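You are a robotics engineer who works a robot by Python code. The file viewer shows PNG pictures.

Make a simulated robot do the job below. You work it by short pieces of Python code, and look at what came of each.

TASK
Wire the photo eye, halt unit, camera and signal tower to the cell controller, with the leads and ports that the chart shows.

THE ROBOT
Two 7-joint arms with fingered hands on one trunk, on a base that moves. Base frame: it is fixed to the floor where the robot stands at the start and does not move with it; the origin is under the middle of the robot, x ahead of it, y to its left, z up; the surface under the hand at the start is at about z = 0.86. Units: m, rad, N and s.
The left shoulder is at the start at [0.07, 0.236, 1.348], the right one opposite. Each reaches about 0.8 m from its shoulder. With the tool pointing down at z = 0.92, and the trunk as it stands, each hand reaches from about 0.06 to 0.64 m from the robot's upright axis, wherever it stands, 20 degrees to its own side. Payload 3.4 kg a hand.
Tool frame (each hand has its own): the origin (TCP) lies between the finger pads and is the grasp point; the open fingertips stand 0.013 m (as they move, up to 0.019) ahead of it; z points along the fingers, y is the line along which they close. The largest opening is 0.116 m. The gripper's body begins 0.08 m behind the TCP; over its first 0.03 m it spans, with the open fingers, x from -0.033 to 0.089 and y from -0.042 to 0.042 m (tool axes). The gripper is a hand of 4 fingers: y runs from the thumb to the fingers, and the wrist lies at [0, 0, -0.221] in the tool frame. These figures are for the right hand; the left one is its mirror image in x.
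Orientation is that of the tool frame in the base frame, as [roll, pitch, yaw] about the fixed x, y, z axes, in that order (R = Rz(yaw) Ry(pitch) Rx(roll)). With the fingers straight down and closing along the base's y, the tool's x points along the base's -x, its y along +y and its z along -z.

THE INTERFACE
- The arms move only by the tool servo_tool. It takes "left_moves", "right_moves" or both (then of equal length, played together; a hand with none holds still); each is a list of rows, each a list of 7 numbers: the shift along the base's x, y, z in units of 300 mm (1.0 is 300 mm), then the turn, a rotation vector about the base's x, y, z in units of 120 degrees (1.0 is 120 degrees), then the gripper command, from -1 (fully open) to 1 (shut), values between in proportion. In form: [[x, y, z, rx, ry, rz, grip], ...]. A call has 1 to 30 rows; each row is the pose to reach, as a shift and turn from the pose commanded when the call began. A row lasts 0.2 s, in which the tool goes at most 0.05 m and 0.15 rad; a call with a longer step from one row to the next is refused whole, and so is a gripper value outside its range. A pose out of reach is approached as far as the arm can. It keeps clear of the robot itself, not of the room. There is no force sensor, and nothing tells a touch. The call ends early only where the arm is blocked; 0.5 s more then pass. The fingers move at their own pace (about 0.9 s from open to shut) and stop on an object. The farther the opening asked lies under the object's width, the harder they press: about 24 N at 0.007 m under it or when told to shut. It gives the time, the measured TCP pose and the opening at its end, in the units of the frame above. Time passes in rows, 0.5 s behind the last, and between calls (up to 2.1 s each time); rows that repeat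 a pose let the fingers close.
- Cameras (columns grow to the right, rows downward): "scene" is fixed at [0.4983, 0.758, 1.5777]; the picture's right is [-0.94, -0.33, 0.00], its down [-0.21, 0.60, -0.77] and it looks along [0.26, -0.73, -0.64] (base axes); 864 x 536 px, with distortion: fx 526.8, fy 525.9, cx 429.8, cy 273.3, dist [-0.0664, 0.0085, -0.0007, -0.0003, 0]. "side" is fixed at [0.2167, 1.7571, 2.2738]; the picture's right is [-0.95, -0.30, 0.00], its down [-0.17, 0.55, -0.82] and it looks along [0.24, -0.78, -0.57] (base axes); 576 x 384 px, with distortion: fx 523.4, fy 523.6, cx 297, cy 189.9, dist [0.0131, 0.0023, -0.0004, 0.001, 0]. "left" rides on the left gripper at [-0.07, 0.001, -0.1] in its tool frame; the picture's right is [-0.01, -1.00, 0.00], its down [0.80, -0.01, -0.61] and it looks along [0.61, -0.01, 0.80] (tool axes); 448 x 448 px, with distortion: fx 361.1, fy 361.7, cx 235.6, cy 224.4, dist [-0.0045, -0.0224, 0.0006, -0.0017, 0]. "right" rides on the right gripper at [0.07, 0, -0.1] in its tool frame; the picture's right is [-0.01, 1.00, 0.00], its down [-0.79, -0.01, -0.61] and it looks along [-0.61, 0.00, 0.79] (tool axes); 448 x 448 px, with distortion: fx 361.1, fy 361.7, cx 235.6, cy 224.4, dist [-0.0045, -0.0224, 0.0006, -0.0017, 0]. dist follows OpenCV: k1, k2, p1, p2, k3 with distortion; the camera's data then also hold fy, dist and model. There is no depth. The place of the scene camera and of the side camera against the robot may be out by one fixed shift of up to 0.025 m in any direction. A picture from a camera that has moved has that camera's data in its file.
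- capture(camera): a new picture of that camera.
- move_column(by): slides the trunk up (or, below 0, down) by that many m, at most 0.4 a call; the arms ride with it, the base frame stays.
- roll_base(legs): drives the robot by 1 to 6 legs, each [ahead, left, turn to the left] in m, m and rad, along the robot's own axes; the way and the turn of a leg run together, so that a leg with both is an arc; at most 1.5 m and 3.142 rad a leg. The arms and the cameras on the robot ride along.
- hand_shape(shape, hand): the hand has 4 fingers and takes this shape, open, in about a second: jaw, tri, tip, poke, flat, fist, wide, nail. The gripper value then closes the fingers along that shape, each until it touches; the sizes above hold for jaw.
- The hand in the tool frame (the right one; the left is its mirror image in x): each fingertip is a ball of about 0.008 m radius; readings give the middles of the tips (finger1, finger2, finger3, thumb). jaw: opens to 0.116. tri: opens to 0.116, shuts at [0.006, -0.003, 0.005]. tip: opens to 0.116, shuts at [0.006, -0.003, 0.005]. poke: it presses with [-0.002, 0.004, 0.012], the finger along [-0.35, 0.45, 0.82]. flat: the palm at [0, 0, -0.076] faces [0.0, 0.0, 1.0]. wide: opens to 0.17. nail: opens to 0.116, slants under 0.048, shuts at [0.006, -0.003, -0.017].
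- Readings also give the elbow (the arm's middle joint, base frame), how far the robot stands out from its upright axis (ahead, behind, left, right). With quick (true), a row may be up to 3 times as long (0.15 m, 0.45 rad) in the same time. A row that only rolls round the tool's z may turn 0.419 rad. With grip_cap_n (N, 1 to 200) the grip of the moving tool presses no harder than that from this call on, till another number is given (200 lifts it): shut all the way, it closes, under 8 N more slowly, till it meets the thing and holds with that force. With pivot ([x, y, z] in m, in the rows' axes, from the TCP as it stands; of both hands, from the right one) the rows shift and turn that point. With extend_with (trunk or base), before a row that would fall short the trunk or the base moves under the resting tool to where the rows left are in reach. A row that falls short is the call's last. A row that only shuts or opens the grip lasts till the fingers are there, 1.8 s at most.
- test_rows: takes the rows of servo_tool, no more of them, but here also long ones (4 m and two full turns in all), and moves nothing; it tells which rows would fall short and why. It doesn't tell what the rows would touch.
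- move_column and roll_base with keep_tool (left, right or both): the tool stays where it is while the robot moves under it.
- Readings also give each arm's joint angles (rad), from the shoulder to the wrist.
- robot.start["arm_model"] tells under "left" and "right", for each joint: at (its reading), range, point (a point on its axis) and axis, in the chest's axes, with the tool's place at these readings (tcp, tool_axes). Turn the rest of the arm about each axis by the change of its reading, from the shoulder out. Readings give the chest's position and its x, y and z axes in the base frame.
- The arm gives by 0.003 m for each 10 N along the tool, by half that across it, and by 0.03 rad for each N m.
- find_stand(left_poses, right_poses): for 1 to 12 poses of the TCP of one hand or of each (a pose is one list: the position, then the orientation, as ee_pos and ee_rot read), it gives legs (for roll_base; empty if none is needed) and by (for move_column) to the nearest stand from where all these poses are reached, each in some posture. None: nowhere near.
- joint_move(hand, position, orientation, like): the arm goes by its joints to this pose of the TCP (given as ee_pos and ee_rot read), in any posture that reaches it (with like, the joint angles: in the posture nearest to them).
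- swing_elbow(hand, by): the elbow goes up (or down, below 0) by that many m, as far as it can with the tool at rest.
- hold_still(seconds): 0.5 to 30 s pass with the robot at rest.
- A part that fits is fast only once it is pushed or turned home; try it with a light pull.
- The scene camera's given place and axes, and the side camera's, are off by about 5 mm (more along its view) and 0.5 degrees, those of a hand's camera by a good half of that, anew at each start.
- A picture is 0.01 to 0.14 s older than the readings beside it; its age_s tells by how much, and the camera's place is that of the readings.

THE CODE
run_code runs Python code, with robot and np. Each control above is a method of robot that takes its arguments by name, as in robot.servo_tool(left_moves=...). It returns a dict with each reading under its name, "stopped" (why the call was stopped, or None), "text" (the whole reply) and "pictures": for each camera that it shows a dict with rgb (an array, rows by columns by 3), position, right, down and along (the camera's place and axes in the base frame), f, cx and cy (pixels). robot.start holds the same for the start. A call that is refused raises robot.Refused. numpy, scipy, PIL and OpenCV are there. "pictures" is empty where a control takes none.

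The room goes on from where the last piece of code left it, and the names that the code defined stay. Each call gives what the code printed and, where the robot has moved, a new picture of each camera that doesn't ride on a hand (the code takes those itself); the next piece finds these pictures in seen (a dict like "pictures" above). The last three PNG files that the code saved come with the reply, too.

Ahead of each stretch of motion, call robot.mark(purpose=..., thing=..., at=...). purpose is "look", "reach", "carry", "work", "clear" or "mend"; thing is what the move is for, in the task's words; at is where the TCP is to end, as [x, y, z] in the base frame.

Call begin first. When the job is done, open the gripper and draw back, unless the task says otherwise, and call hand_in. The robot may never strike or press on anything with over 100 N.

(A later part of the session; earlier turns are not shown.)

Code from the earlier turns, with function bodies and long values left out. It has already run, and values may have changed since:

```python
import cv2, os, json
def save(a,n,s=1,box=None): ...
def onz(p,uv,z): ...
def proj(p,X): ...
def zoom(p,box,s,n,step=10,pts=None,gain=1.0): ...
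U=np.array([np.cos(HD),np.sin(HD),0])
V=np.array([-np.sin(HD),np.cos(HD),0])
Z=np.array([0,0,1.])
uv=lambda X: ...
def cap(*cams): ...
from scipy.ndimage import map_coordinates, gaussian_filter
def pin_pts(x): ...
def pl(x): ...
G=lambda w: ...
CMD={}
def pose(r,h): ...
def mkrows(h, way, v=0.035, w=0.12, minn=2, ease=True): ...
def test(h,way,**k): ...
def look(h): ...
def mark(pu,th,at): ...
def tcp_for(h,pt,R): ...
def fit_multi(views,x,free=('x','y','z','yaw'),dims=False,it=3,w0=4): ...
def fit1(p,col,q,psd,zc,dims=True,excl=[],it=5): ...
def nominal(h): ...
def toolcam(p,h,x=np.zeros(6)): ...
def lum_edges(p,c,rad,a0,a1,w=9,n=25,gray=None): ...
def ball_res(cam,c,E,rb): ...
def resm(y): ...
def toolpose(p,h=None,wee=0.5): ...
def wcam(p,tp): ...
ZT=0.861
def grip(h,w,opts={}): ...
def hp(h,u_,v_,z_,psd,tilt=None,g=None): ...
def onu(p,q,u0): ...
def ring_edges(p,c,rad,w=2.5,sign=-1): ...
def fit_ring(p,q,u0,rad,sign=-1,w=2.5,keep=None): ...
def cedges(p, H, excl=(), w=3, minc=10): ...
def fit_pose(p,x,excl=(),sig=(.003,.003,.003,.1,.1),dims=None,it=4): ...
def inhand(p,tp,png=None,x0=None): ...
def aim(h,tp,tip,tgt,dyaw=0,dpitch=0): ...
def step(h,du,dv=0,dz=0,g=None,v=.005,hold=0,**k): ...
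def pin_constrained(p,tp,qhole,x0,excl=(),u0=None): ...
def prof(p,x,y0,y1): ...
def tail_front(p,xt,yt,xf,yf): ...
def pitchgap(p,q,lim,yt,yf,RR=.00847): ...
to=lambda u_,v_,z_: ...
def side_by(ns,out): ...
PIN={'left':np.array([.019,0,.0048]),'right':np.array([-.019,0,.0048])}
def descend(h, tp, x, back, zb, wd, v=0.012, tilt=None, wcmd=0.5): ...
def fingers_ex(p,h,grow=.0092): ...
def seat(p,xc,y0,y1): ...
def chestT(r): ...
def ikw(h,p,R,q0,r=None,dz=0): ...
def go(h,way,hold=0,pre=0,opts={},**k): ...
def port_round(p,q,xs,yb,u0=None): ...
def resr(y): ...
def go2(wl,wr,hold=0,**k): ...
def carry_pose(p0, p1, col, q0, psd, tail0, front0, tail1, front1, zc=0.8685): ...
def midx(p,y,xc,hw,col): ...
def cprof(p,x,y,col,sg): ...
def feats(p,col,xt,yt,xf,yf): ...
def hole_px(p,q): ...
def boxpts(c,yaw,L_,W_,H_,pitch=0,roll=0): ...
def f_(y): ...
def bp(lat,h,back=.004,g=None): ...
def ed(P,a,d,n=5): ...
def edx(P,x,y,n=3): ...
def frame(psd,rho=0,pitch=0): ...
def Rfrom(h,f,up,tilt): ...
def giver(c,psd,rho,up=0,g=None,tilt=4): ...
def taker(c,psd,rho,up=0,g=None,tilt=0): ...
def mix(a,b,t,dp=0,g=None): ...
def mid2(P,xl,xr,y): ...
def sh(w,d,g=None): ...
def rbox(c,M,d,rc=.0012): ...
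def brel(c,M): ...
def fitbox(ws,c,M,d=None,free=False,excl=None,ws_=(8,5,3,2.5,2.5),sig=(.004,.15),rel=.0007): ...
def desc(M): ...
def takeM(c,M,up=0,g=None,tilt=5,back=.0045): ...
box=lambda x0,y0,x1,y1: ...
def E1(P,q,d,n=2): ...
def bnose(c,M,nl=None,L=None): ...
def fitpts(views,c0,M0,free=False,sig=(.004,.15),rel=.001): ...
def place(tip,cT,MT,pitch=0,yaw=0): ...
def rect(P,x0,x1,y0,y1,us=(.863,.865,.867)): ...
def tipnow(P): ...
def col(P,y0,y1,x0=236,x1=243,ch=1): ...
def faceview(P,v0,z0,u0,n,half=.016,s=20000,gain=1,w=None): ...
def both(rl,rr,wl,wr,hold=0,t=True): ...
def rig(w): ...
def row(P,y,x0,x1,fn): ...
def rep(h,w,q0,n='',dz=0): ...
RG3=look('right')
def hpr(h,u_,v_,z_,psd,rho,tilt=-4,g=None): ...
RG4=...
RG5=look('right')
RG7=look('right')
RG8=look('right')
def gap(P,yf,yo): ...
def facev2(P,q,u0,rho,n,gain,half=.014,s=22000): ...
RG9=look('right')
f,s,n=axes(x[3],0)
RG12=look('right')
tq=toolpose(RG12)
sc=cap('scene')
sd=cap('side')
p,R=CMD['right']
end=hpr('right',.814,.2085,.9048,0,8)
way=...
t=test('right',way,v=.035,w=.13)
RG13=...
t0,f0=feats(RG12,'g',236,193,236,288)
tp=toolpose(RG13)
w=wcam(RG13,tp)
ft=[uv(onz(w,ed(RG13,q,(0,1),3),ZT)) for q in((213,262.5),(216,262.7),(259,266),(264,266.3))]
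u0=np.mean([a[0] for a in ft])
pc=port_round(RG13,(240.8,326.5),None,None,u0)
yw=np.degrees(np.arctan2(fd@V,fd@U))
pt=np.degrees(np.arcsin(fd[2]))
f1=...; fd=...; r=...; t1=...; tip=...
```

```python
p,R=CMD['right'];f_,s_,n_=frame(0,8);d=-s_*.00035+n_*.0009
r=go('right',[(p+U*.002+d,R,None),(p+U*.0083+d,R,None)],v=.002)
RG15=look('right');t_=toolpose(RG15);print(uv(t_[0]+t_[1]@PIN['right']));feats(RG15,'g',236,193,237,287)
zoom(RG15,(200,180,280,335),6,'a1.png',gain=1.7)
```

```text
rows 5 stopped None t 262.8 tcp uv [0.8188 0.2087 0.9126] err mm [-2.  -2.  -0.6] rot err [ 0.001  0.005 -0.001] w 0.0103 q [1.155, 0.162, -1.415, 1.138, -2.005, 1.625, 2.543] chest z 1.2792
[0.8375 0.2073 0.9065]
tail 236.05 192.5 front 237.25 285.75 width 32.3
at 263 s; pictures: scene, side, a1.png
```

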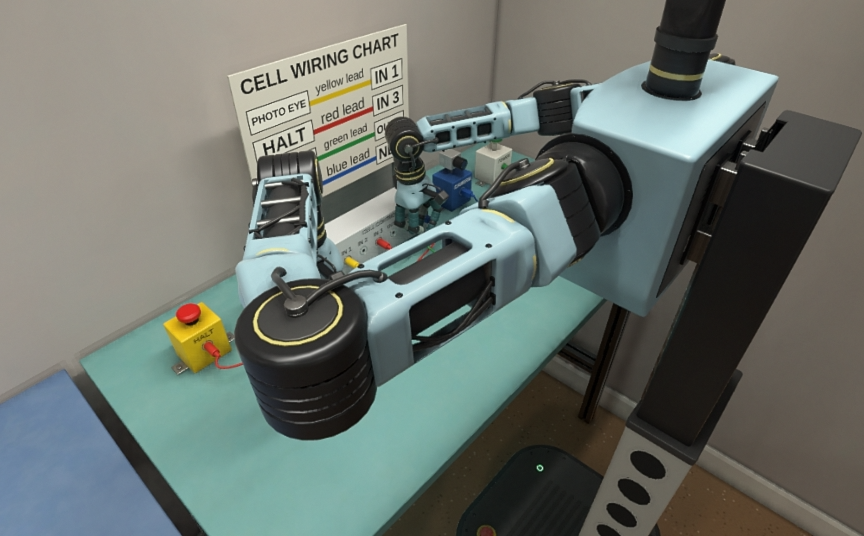

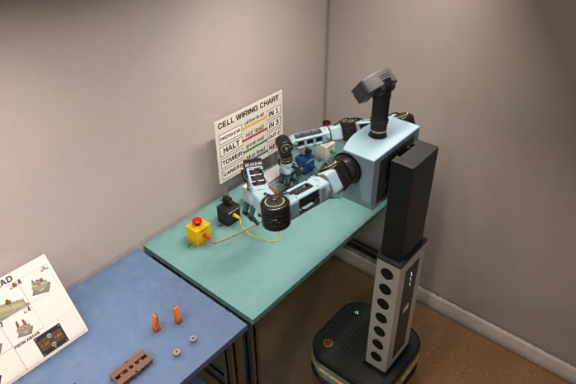

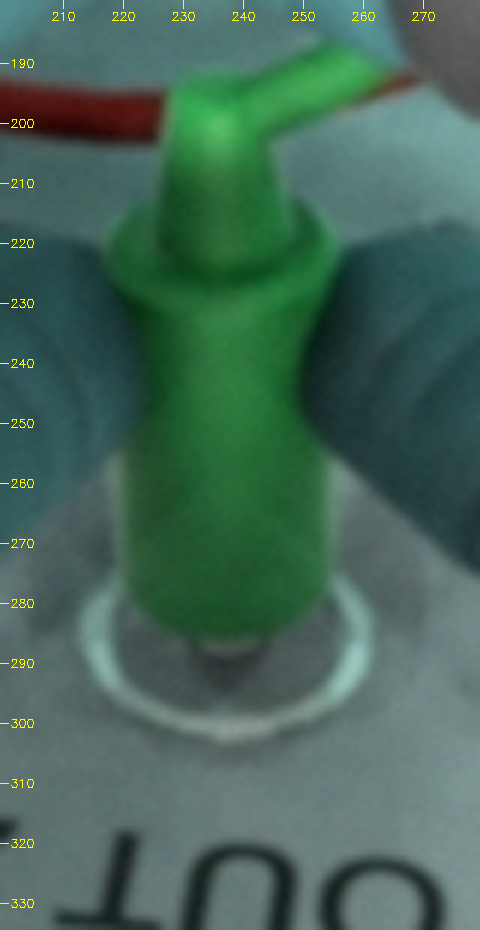

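```python
r=step('right',.011,0,-.0002,v=.0018,hold=1)
RG16=look('right');t_=toolpose(RG16);print(uv(t_[0]+t_[1]@PIN['right']));feats(RG16,'g',236,191,237,284)
zoom(RG16,(200,180,280,335),6,'a1.png',gain=1.9);seat(RG16,237,278,298)
```

```text
rows 9 stopped None t 266.7 tcp uv [0.8261 0.2094 0.9122] err mm [-5.7 -1.3 -0.8] rot err [ 0.     0.01  -0.003] w 0.0103 q [1.166, 0.127, -1.414, 1.059, -2.0, 1.616, 2.503] chest z 1.2787
[0.8446 0.2092 0.9062]
tail 236.25 187.0 front 236.75 284.45 width 33.7
145 278:13/39/19 279:12/38/18 280:11/36/17 281:10/33/16 282:10/32/16 283:11/31/16 284:13/29/18 285:17/30/21 286:24/34/27 287:32/41/34 288:38/48/41 289:38/49/42 290:36/46/40 291:36/45/41 292:40/49/46 293:44/52/51 294:45/54/52 295:47/55/53 296:49/57/56 297:50/58/57 298:50/59/57
at 267 s; pictures: scene, side, a1.png
```

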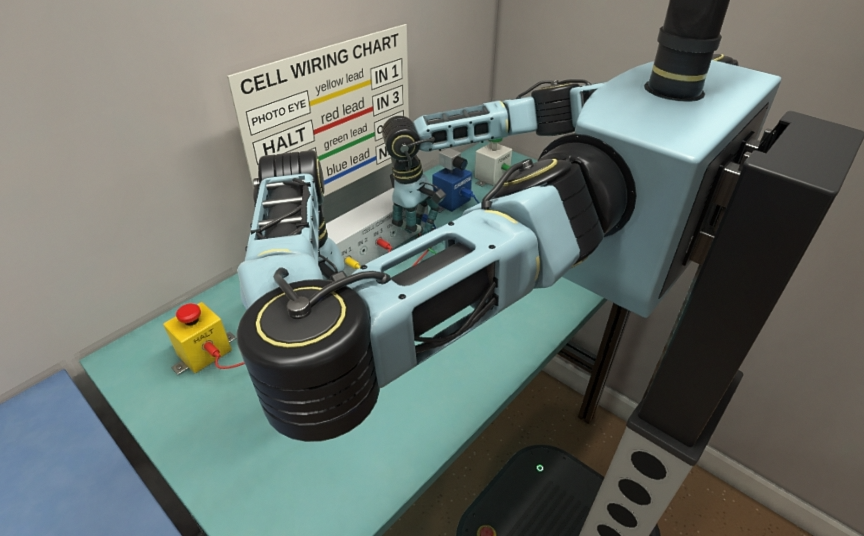

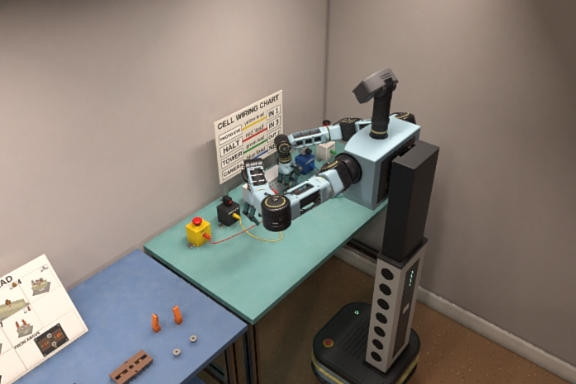

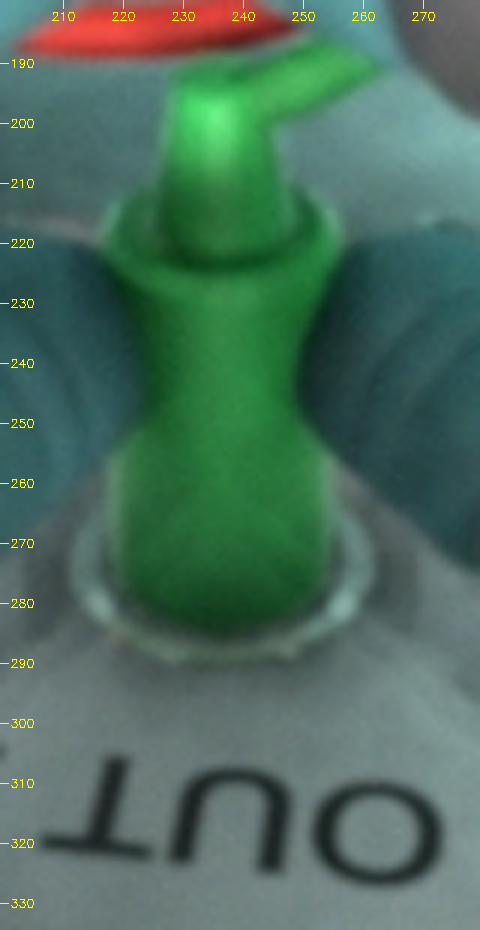

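```python
r=step('right',-.0085,0,0,v=.003,hold=1)
RG17=look('right');t_=toolpose(RG17);print(uv(t_[0]+t_[1]@PIN['right']))
def rectify(P,c0,rho,half=.034,s=10000):
    w=wcam(P,toolpose(P));f_,s_,n_=frame(0,rho);a=np.arange(-half,half,1/s);A,B=np.meshgrid(-a,-a)
    X=c0+A[...,None]*s_+B[...,None]*n_;qq=proj(w,X.reshape(-1,3)).reshape(len(a),len(a),2).astype(np.float32)
    return cv2.remap(P['rgb'],qq[...,0],qq[...,1],cv2.INTER_CUBIC).astype(np.float32).mean(2),w
def seatgap(Pc,qh,P,col_,yf,u0,rho,xf=237):
    c0=onu(wcam(Pc,toolpose(Pc)),qh,u0);A,_=rectify(Pc,c0,rho);B,w=rectify(P,c0,rho)
    hp_=lambda I:(I-gaussian_filter(I,25))/gaussian_filter(I,25)
    T=hp_(A)[70:210,220:460];m=cv2.matchTemplate(hp_(B)[30:250,180:500],T,cv2.TM_CCOEFF_NORMED);iy,ix=np.unravel_index(m.argmax(),m.shape)
    f_,s_,n_=frame(0,rho);c1=c0-s_*(ix-40)/1e4-n_*(iy-40)/1e4
    fy=np.mean([cprof(P,xf+d,yf,col_,-1) for d in(-1,1)]);X=onu(w,(xf,fy),u0);d=X-w['position'];el=-(d@n_)/(d@U)
    print('match',m.max().round(2),ix-40,iy-40,'front',round(fy,2),'rim above hole centre mm',round((X-c1)@n_*1e3,2),'slope',round(el,2));
print('TOWER');[seatgap(RG4,(243,330.6),P,'g',y,.863,27) for P,y in((RG7,286),(RG8,285),(RG9,287))]
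print('OUT2');[seatgap(RG13,(240.8,326.5),P,'g',y,.864,8) for P,y in((RG16,284),(RG17,286))]
zoom(RG17,(200,180,280,335),6,'a1.png',gain=1.9)
```

```text
rows 5 stopped None t 269.8 tcp uv [0.824  0.2096 0.9129] err mm [ 0.7 -1.1 -0.1] rot err [-0.002  0.004 -0.003] w 0.0103 q [1.161, 0.152, -1.415, 1.115, -2.005, 1.621, 2.534] chest z 1.2793
[0.8434 0.2089 0.9068]
TOWER
match 0.99 -5 2 front 285.4 rim above hole centre mm 6.39 slope 1.03
match 0.99 -5 3 front 284.85 rim above hole centre mm 6.67 slope 1.03
match 0.99 2 -4 front 286.5 rim above hole centre mm 6.66 slope 1.01
OUT2
match 0.99 -1 2 front 284.45 rim above hole centre mm 7.04 slope 1.07
match 0.99 2 -3 front 286.15 rim above hole centre mm 6.99 slope 1.05
at 270 s; pictures: scene, side, a1.png
```

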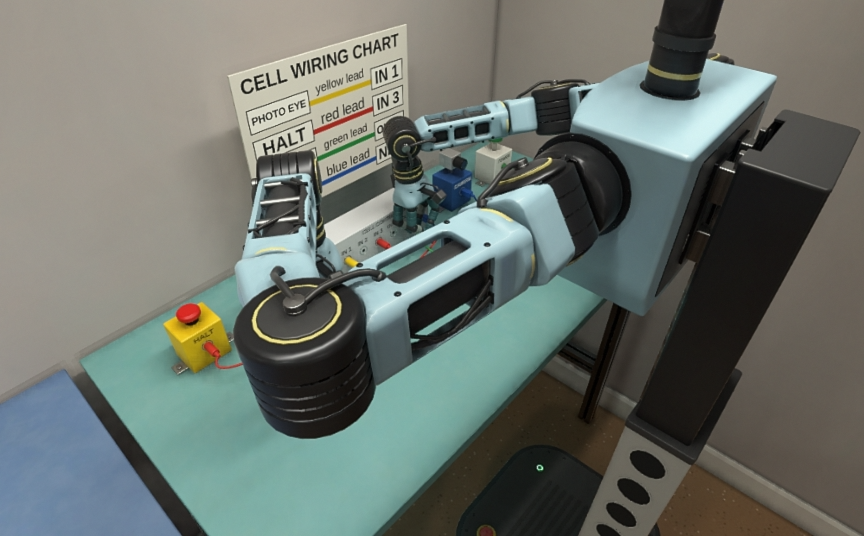

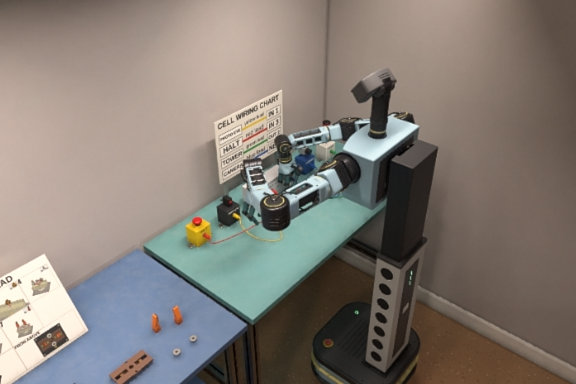

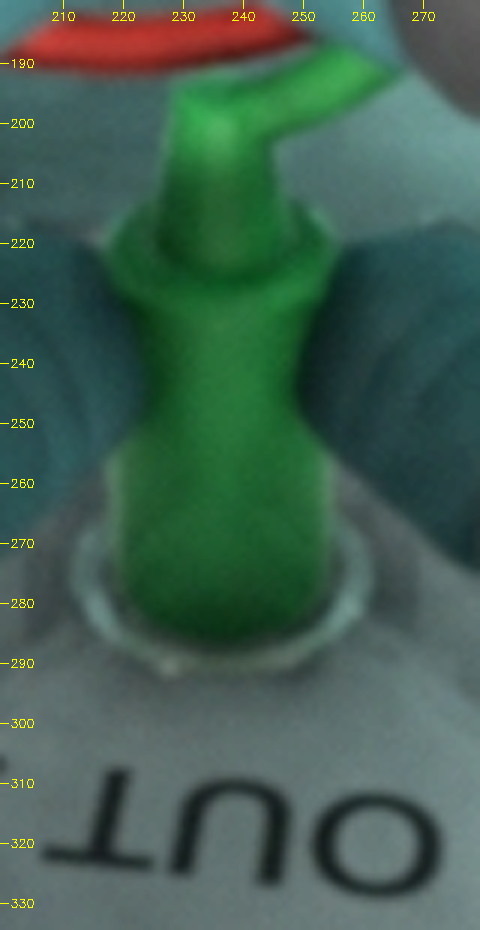

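```python
p,R=CMD['right'];n_=frame(0,8)[2]
er=hp('right',.66,.07,1.06,0,tilt=8,g=-1)
wr=[(p-U*.010+n_*.03,R,G(.021)),hpr('right',.77,.175,1.0,0,5,0,g=G(.05)),er]
el=hp('left',.64,.62,1.06,-10,tilt=8,g=-1)
rr=mkrows('right',wr,v=.028);rl=mkrows('left',[el],v=.006,minn=len(rr))
n=max(len(rl),len(rr));t=robot.test_rows(left_moves=rl+[rl[-1]]*(n-len(rl)),right_moves=rr+[rr[-1]]*(n-len(rr)));print(len(rl),len(rr),t['text'][:100])
if t['text'].startswith('every row'):
    mark('clear','green lead plug in OUT 2',er[0])
    grip('right',.020)
    rr=mkrows('right',wr,v=.028)
    r=both(rl,rr,el,er)
    FL=look('left');FR=look('right');save(FL['rgb'],'a_left.png',2);save(FR['rgb'],'a_right.png',2)
```

```text
22 22 left hand would fall short: row 7, 8, 9, 10, 11, 12, 13, 14, 15, 16, 17, 18, 19, 20, 21, 22 (row 7:
at 272 s; pictures: scene, side
```

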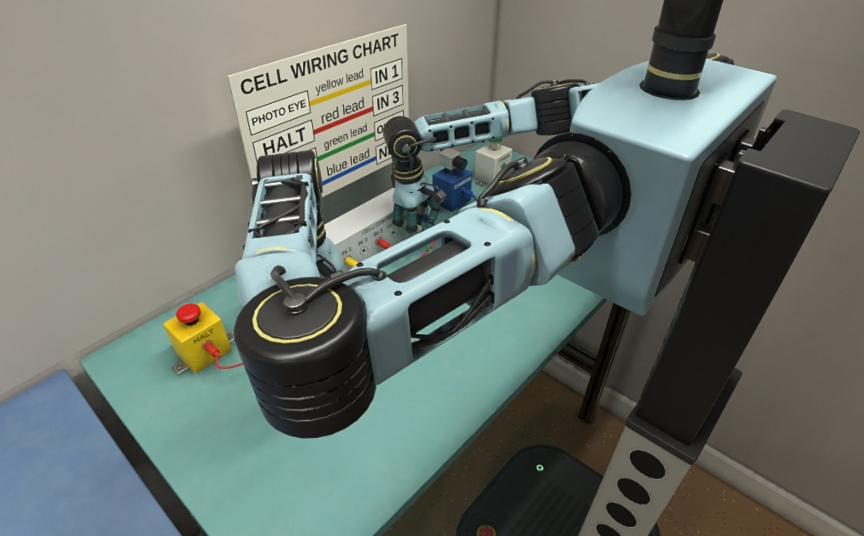

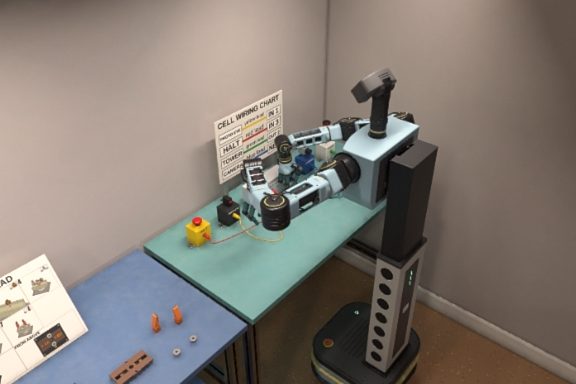

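```python
p,R=CMD['right'];n_=frame(0,8)[2]
er=hpr('right',.68,.07,1.04,0,0,4,g=-1)
wr=[(p-U*.010+n_*.03,R,G(.021)),hpr('right',.78,.175,.99,0,5,0,g=G(.05)),er]
el=(CMD['left'][0],CMD['left'][1],-1)
rr=mkrows('right',wr,v=.028);rl=mkrows('left',[el],minn=len(rr))
t=robot.test_rows(left_moves=rl,right_moves=rr);print(len(rl),len(rr),t['text'][:100])
if t['text'].startswith('every row'):
    mark('clear','green lead plug in OUT 2',er[0])
    grip('right',.020)
    rr=mkrows('right',wr,v=.028)
    r=both(rl,rr,el,er)
    FL=look('left');FR=look('right');save(FL['rgb'],'a_left.png',2);save(FR['rgb'],'a_right.png',2)
```

```text
12 12 every row is in reach
left fingertips at the last pose, as now bent (base frame): [[0.804, 0.307, 1.
stopped None t 275.0 w 0.0195 [[0.0195, 0.0175, 0.0034], [-0.0193, 0.0189, 0.0052], [-0.0186, -0.0186, 0.0052], [0.0187, -0.0181, 0.0047]]
every row is in reach
left fingertips at the last pose, as now bent (base frame): [[0.804, 0.307, 1.033], [0.836, 0.287, 1.03], [0.857, 0.32, 1.03], [0.826, 0.3
left 12 None [0.6511 0.6034 1.0376] [-0.6  0.1  1.5] [0.993, 1.576, -1.065, 2.251, 1.562, -1.576, -1.07] 0.1159
right 12 None [0.6606 0.0693 1.044 ] [-0.1 -0.7  0.5] [1.082, 1.091, -1.127, 2.409, -1.785, 1.712, 2.824] 0.1158
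at 278 s; pictures: scene, side, a_left.png, a_right.png
```

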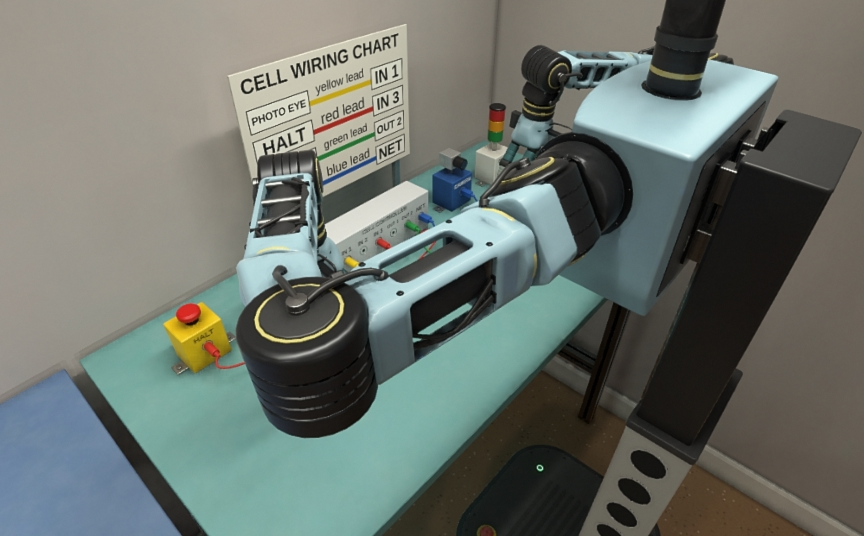

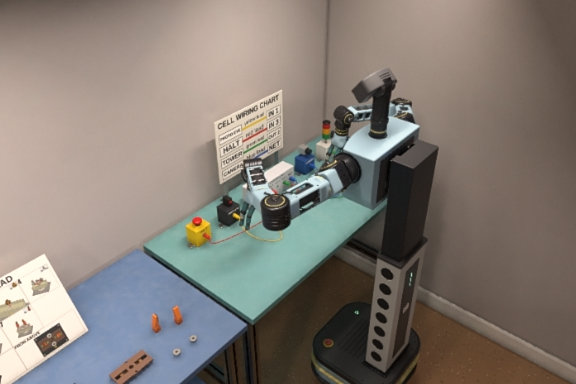

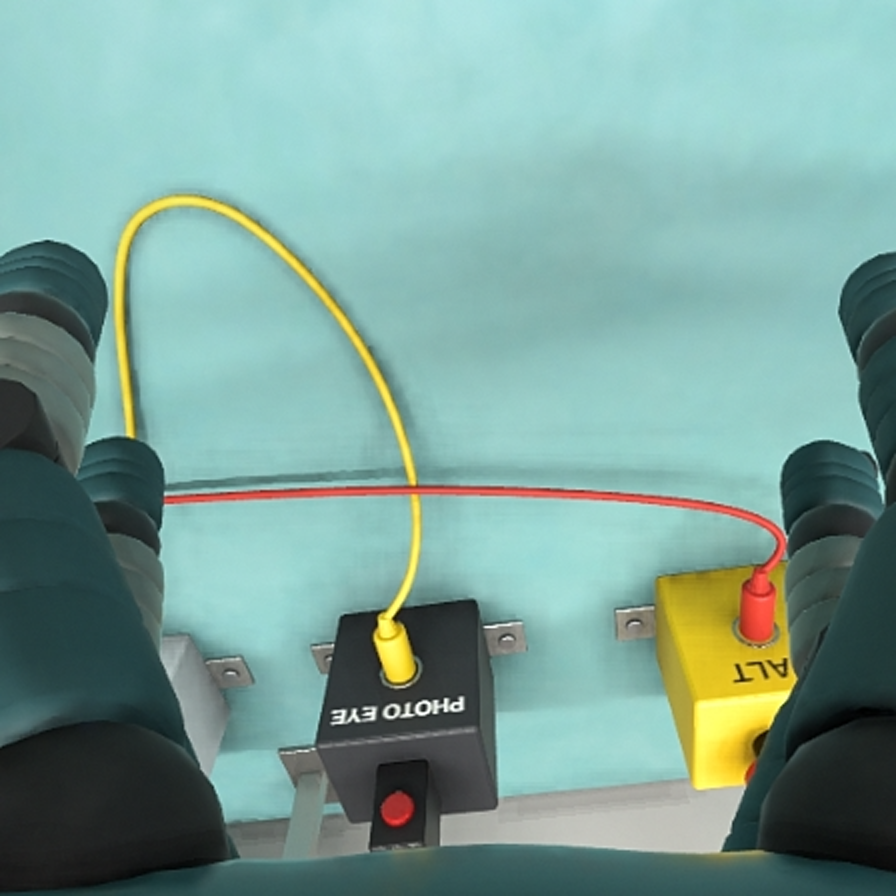

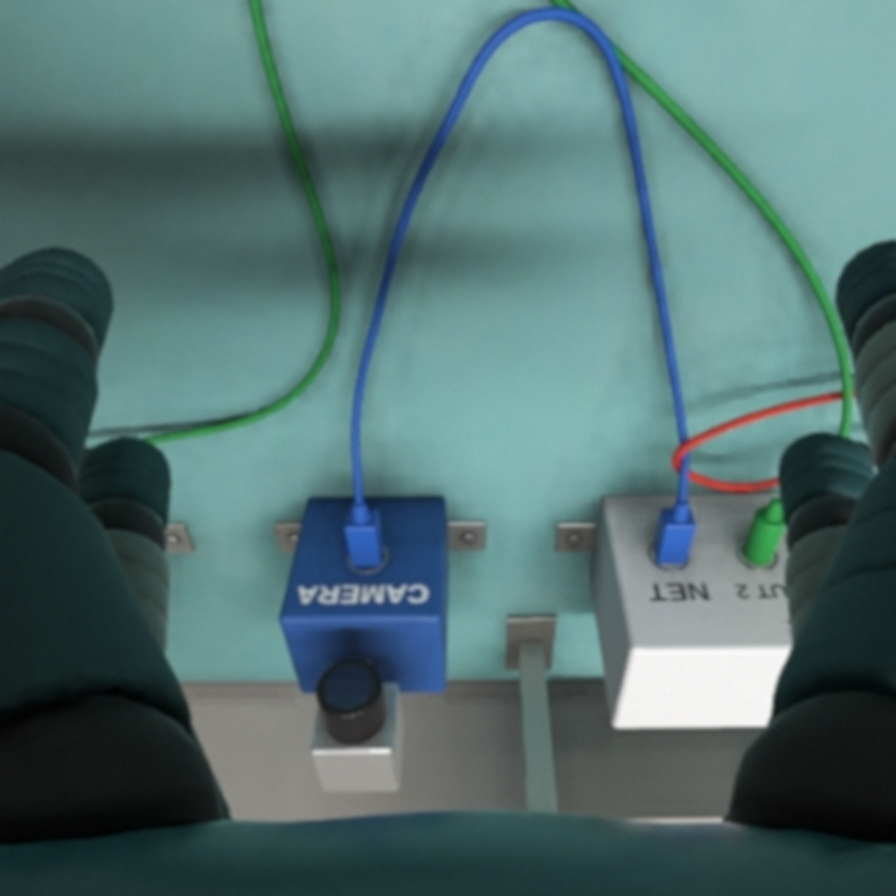

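```python
sc=cap('scene');sd=cap('side')
zoom(sc,(225,20,535,290),4,'a1.png',step=50)
zoom(sd,(295,115,355,185),10,'t1.png');zoom(sc,(465,130,525,200),10,'t2.png');side_by(['t1.png','t2.png'],'a2.png')
zoom(FL,(165,285,235,365),6,'t1.png');zoom(FL,(350,265,420,345),6,'t2.png');zoom(FR,(320,225,400,305),6,'t3.png',gain=1.3);side_by(['t1.png','t2.png','t3.png'],'a3.png')
```

```text
at 278 s; pictures: a1.png, a2.png, a3.png
```

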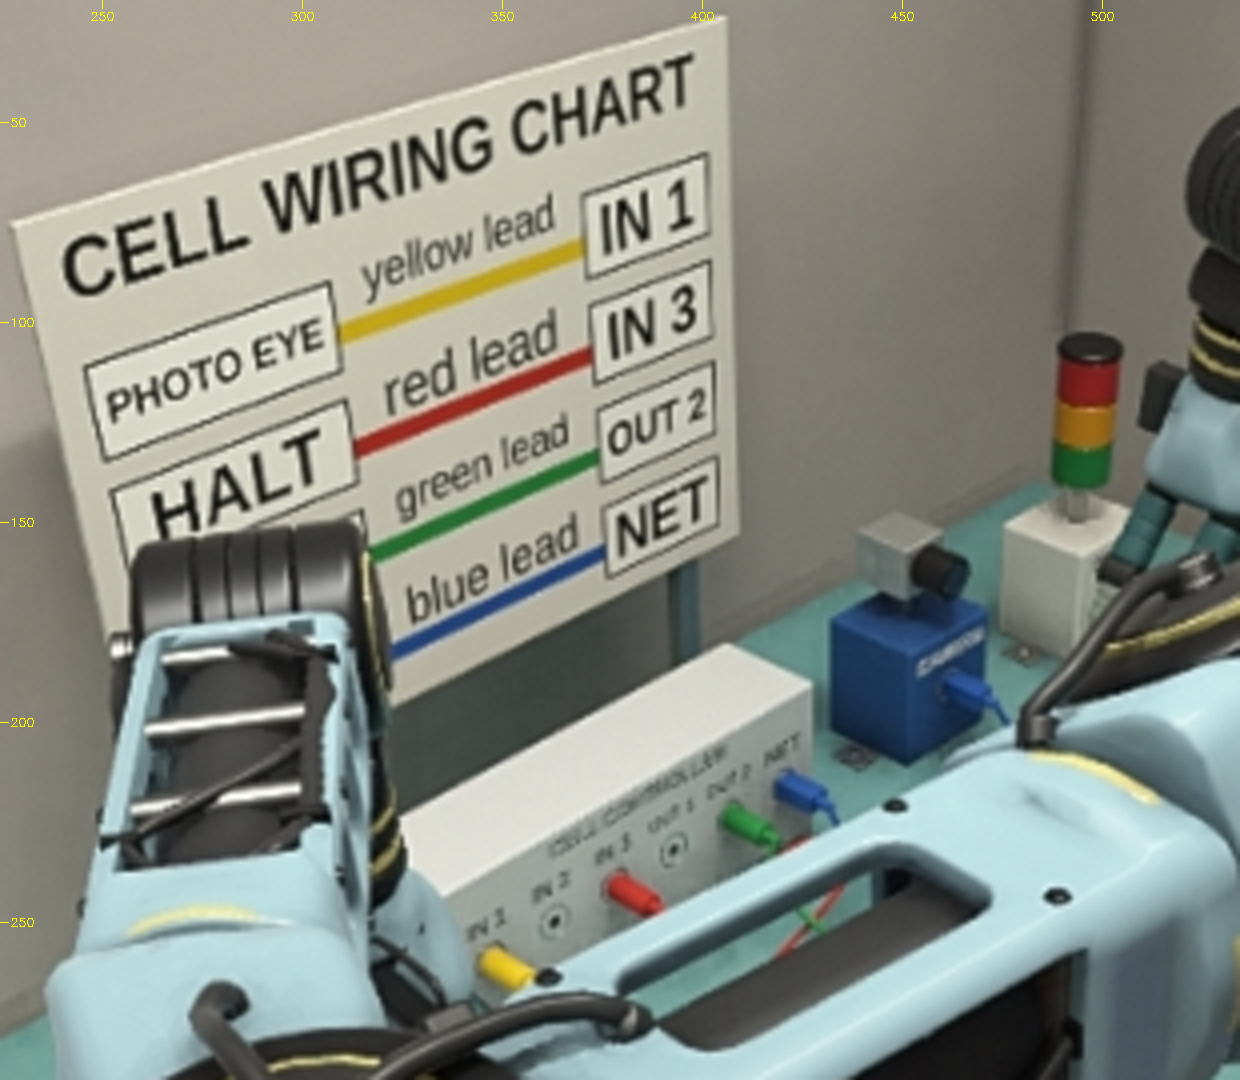

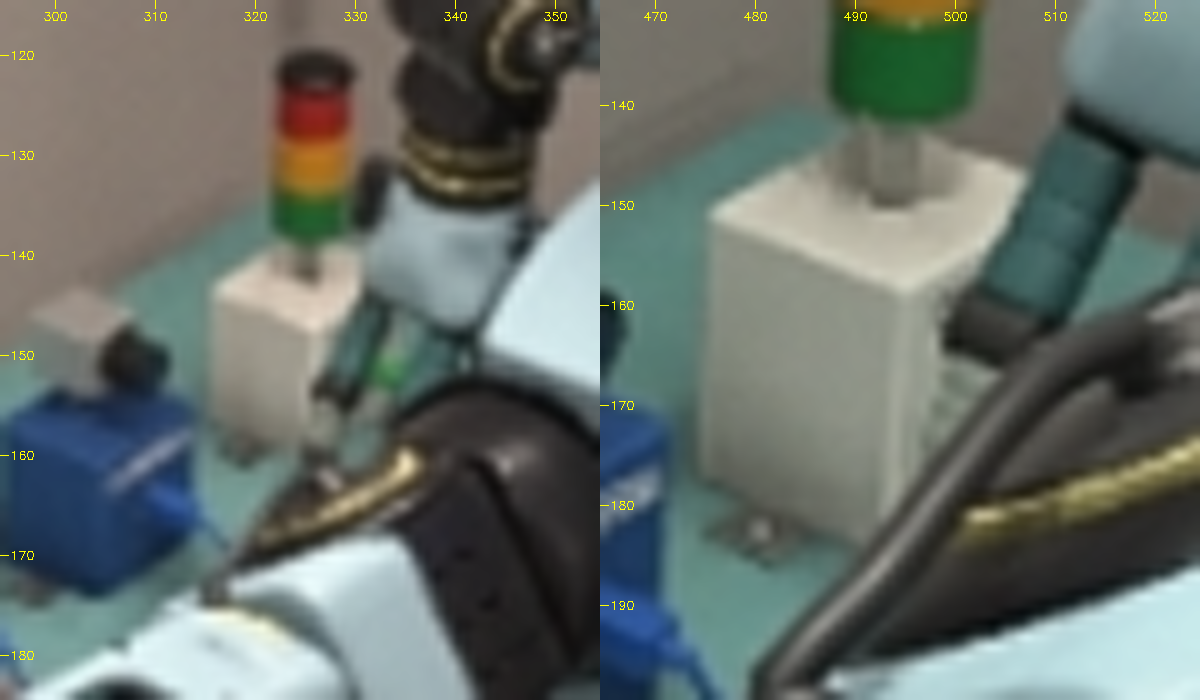

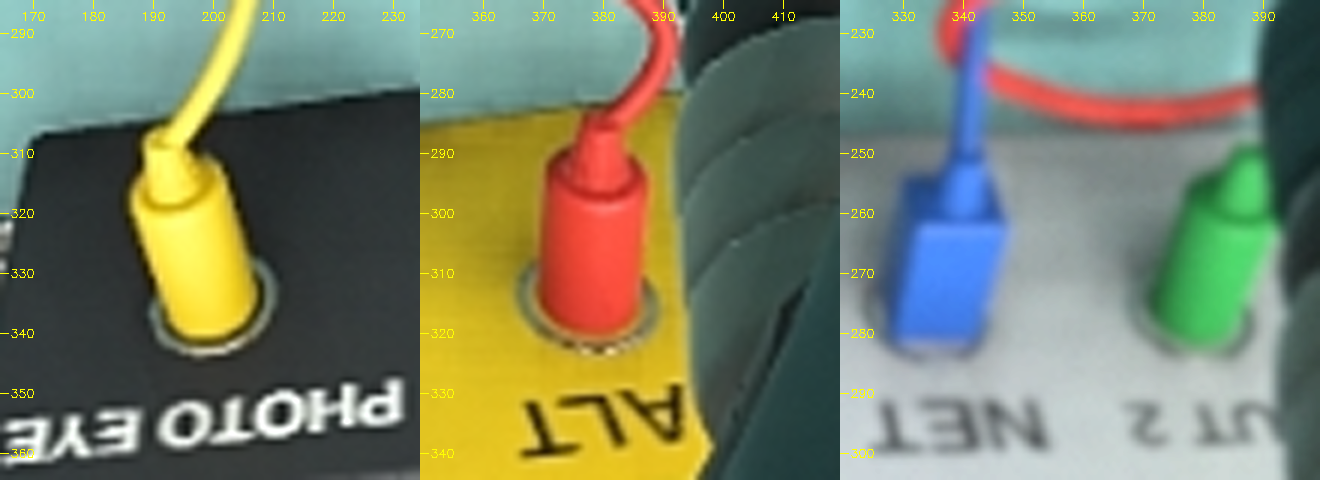

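Request:
hand_in()

```text
Handed in.
```

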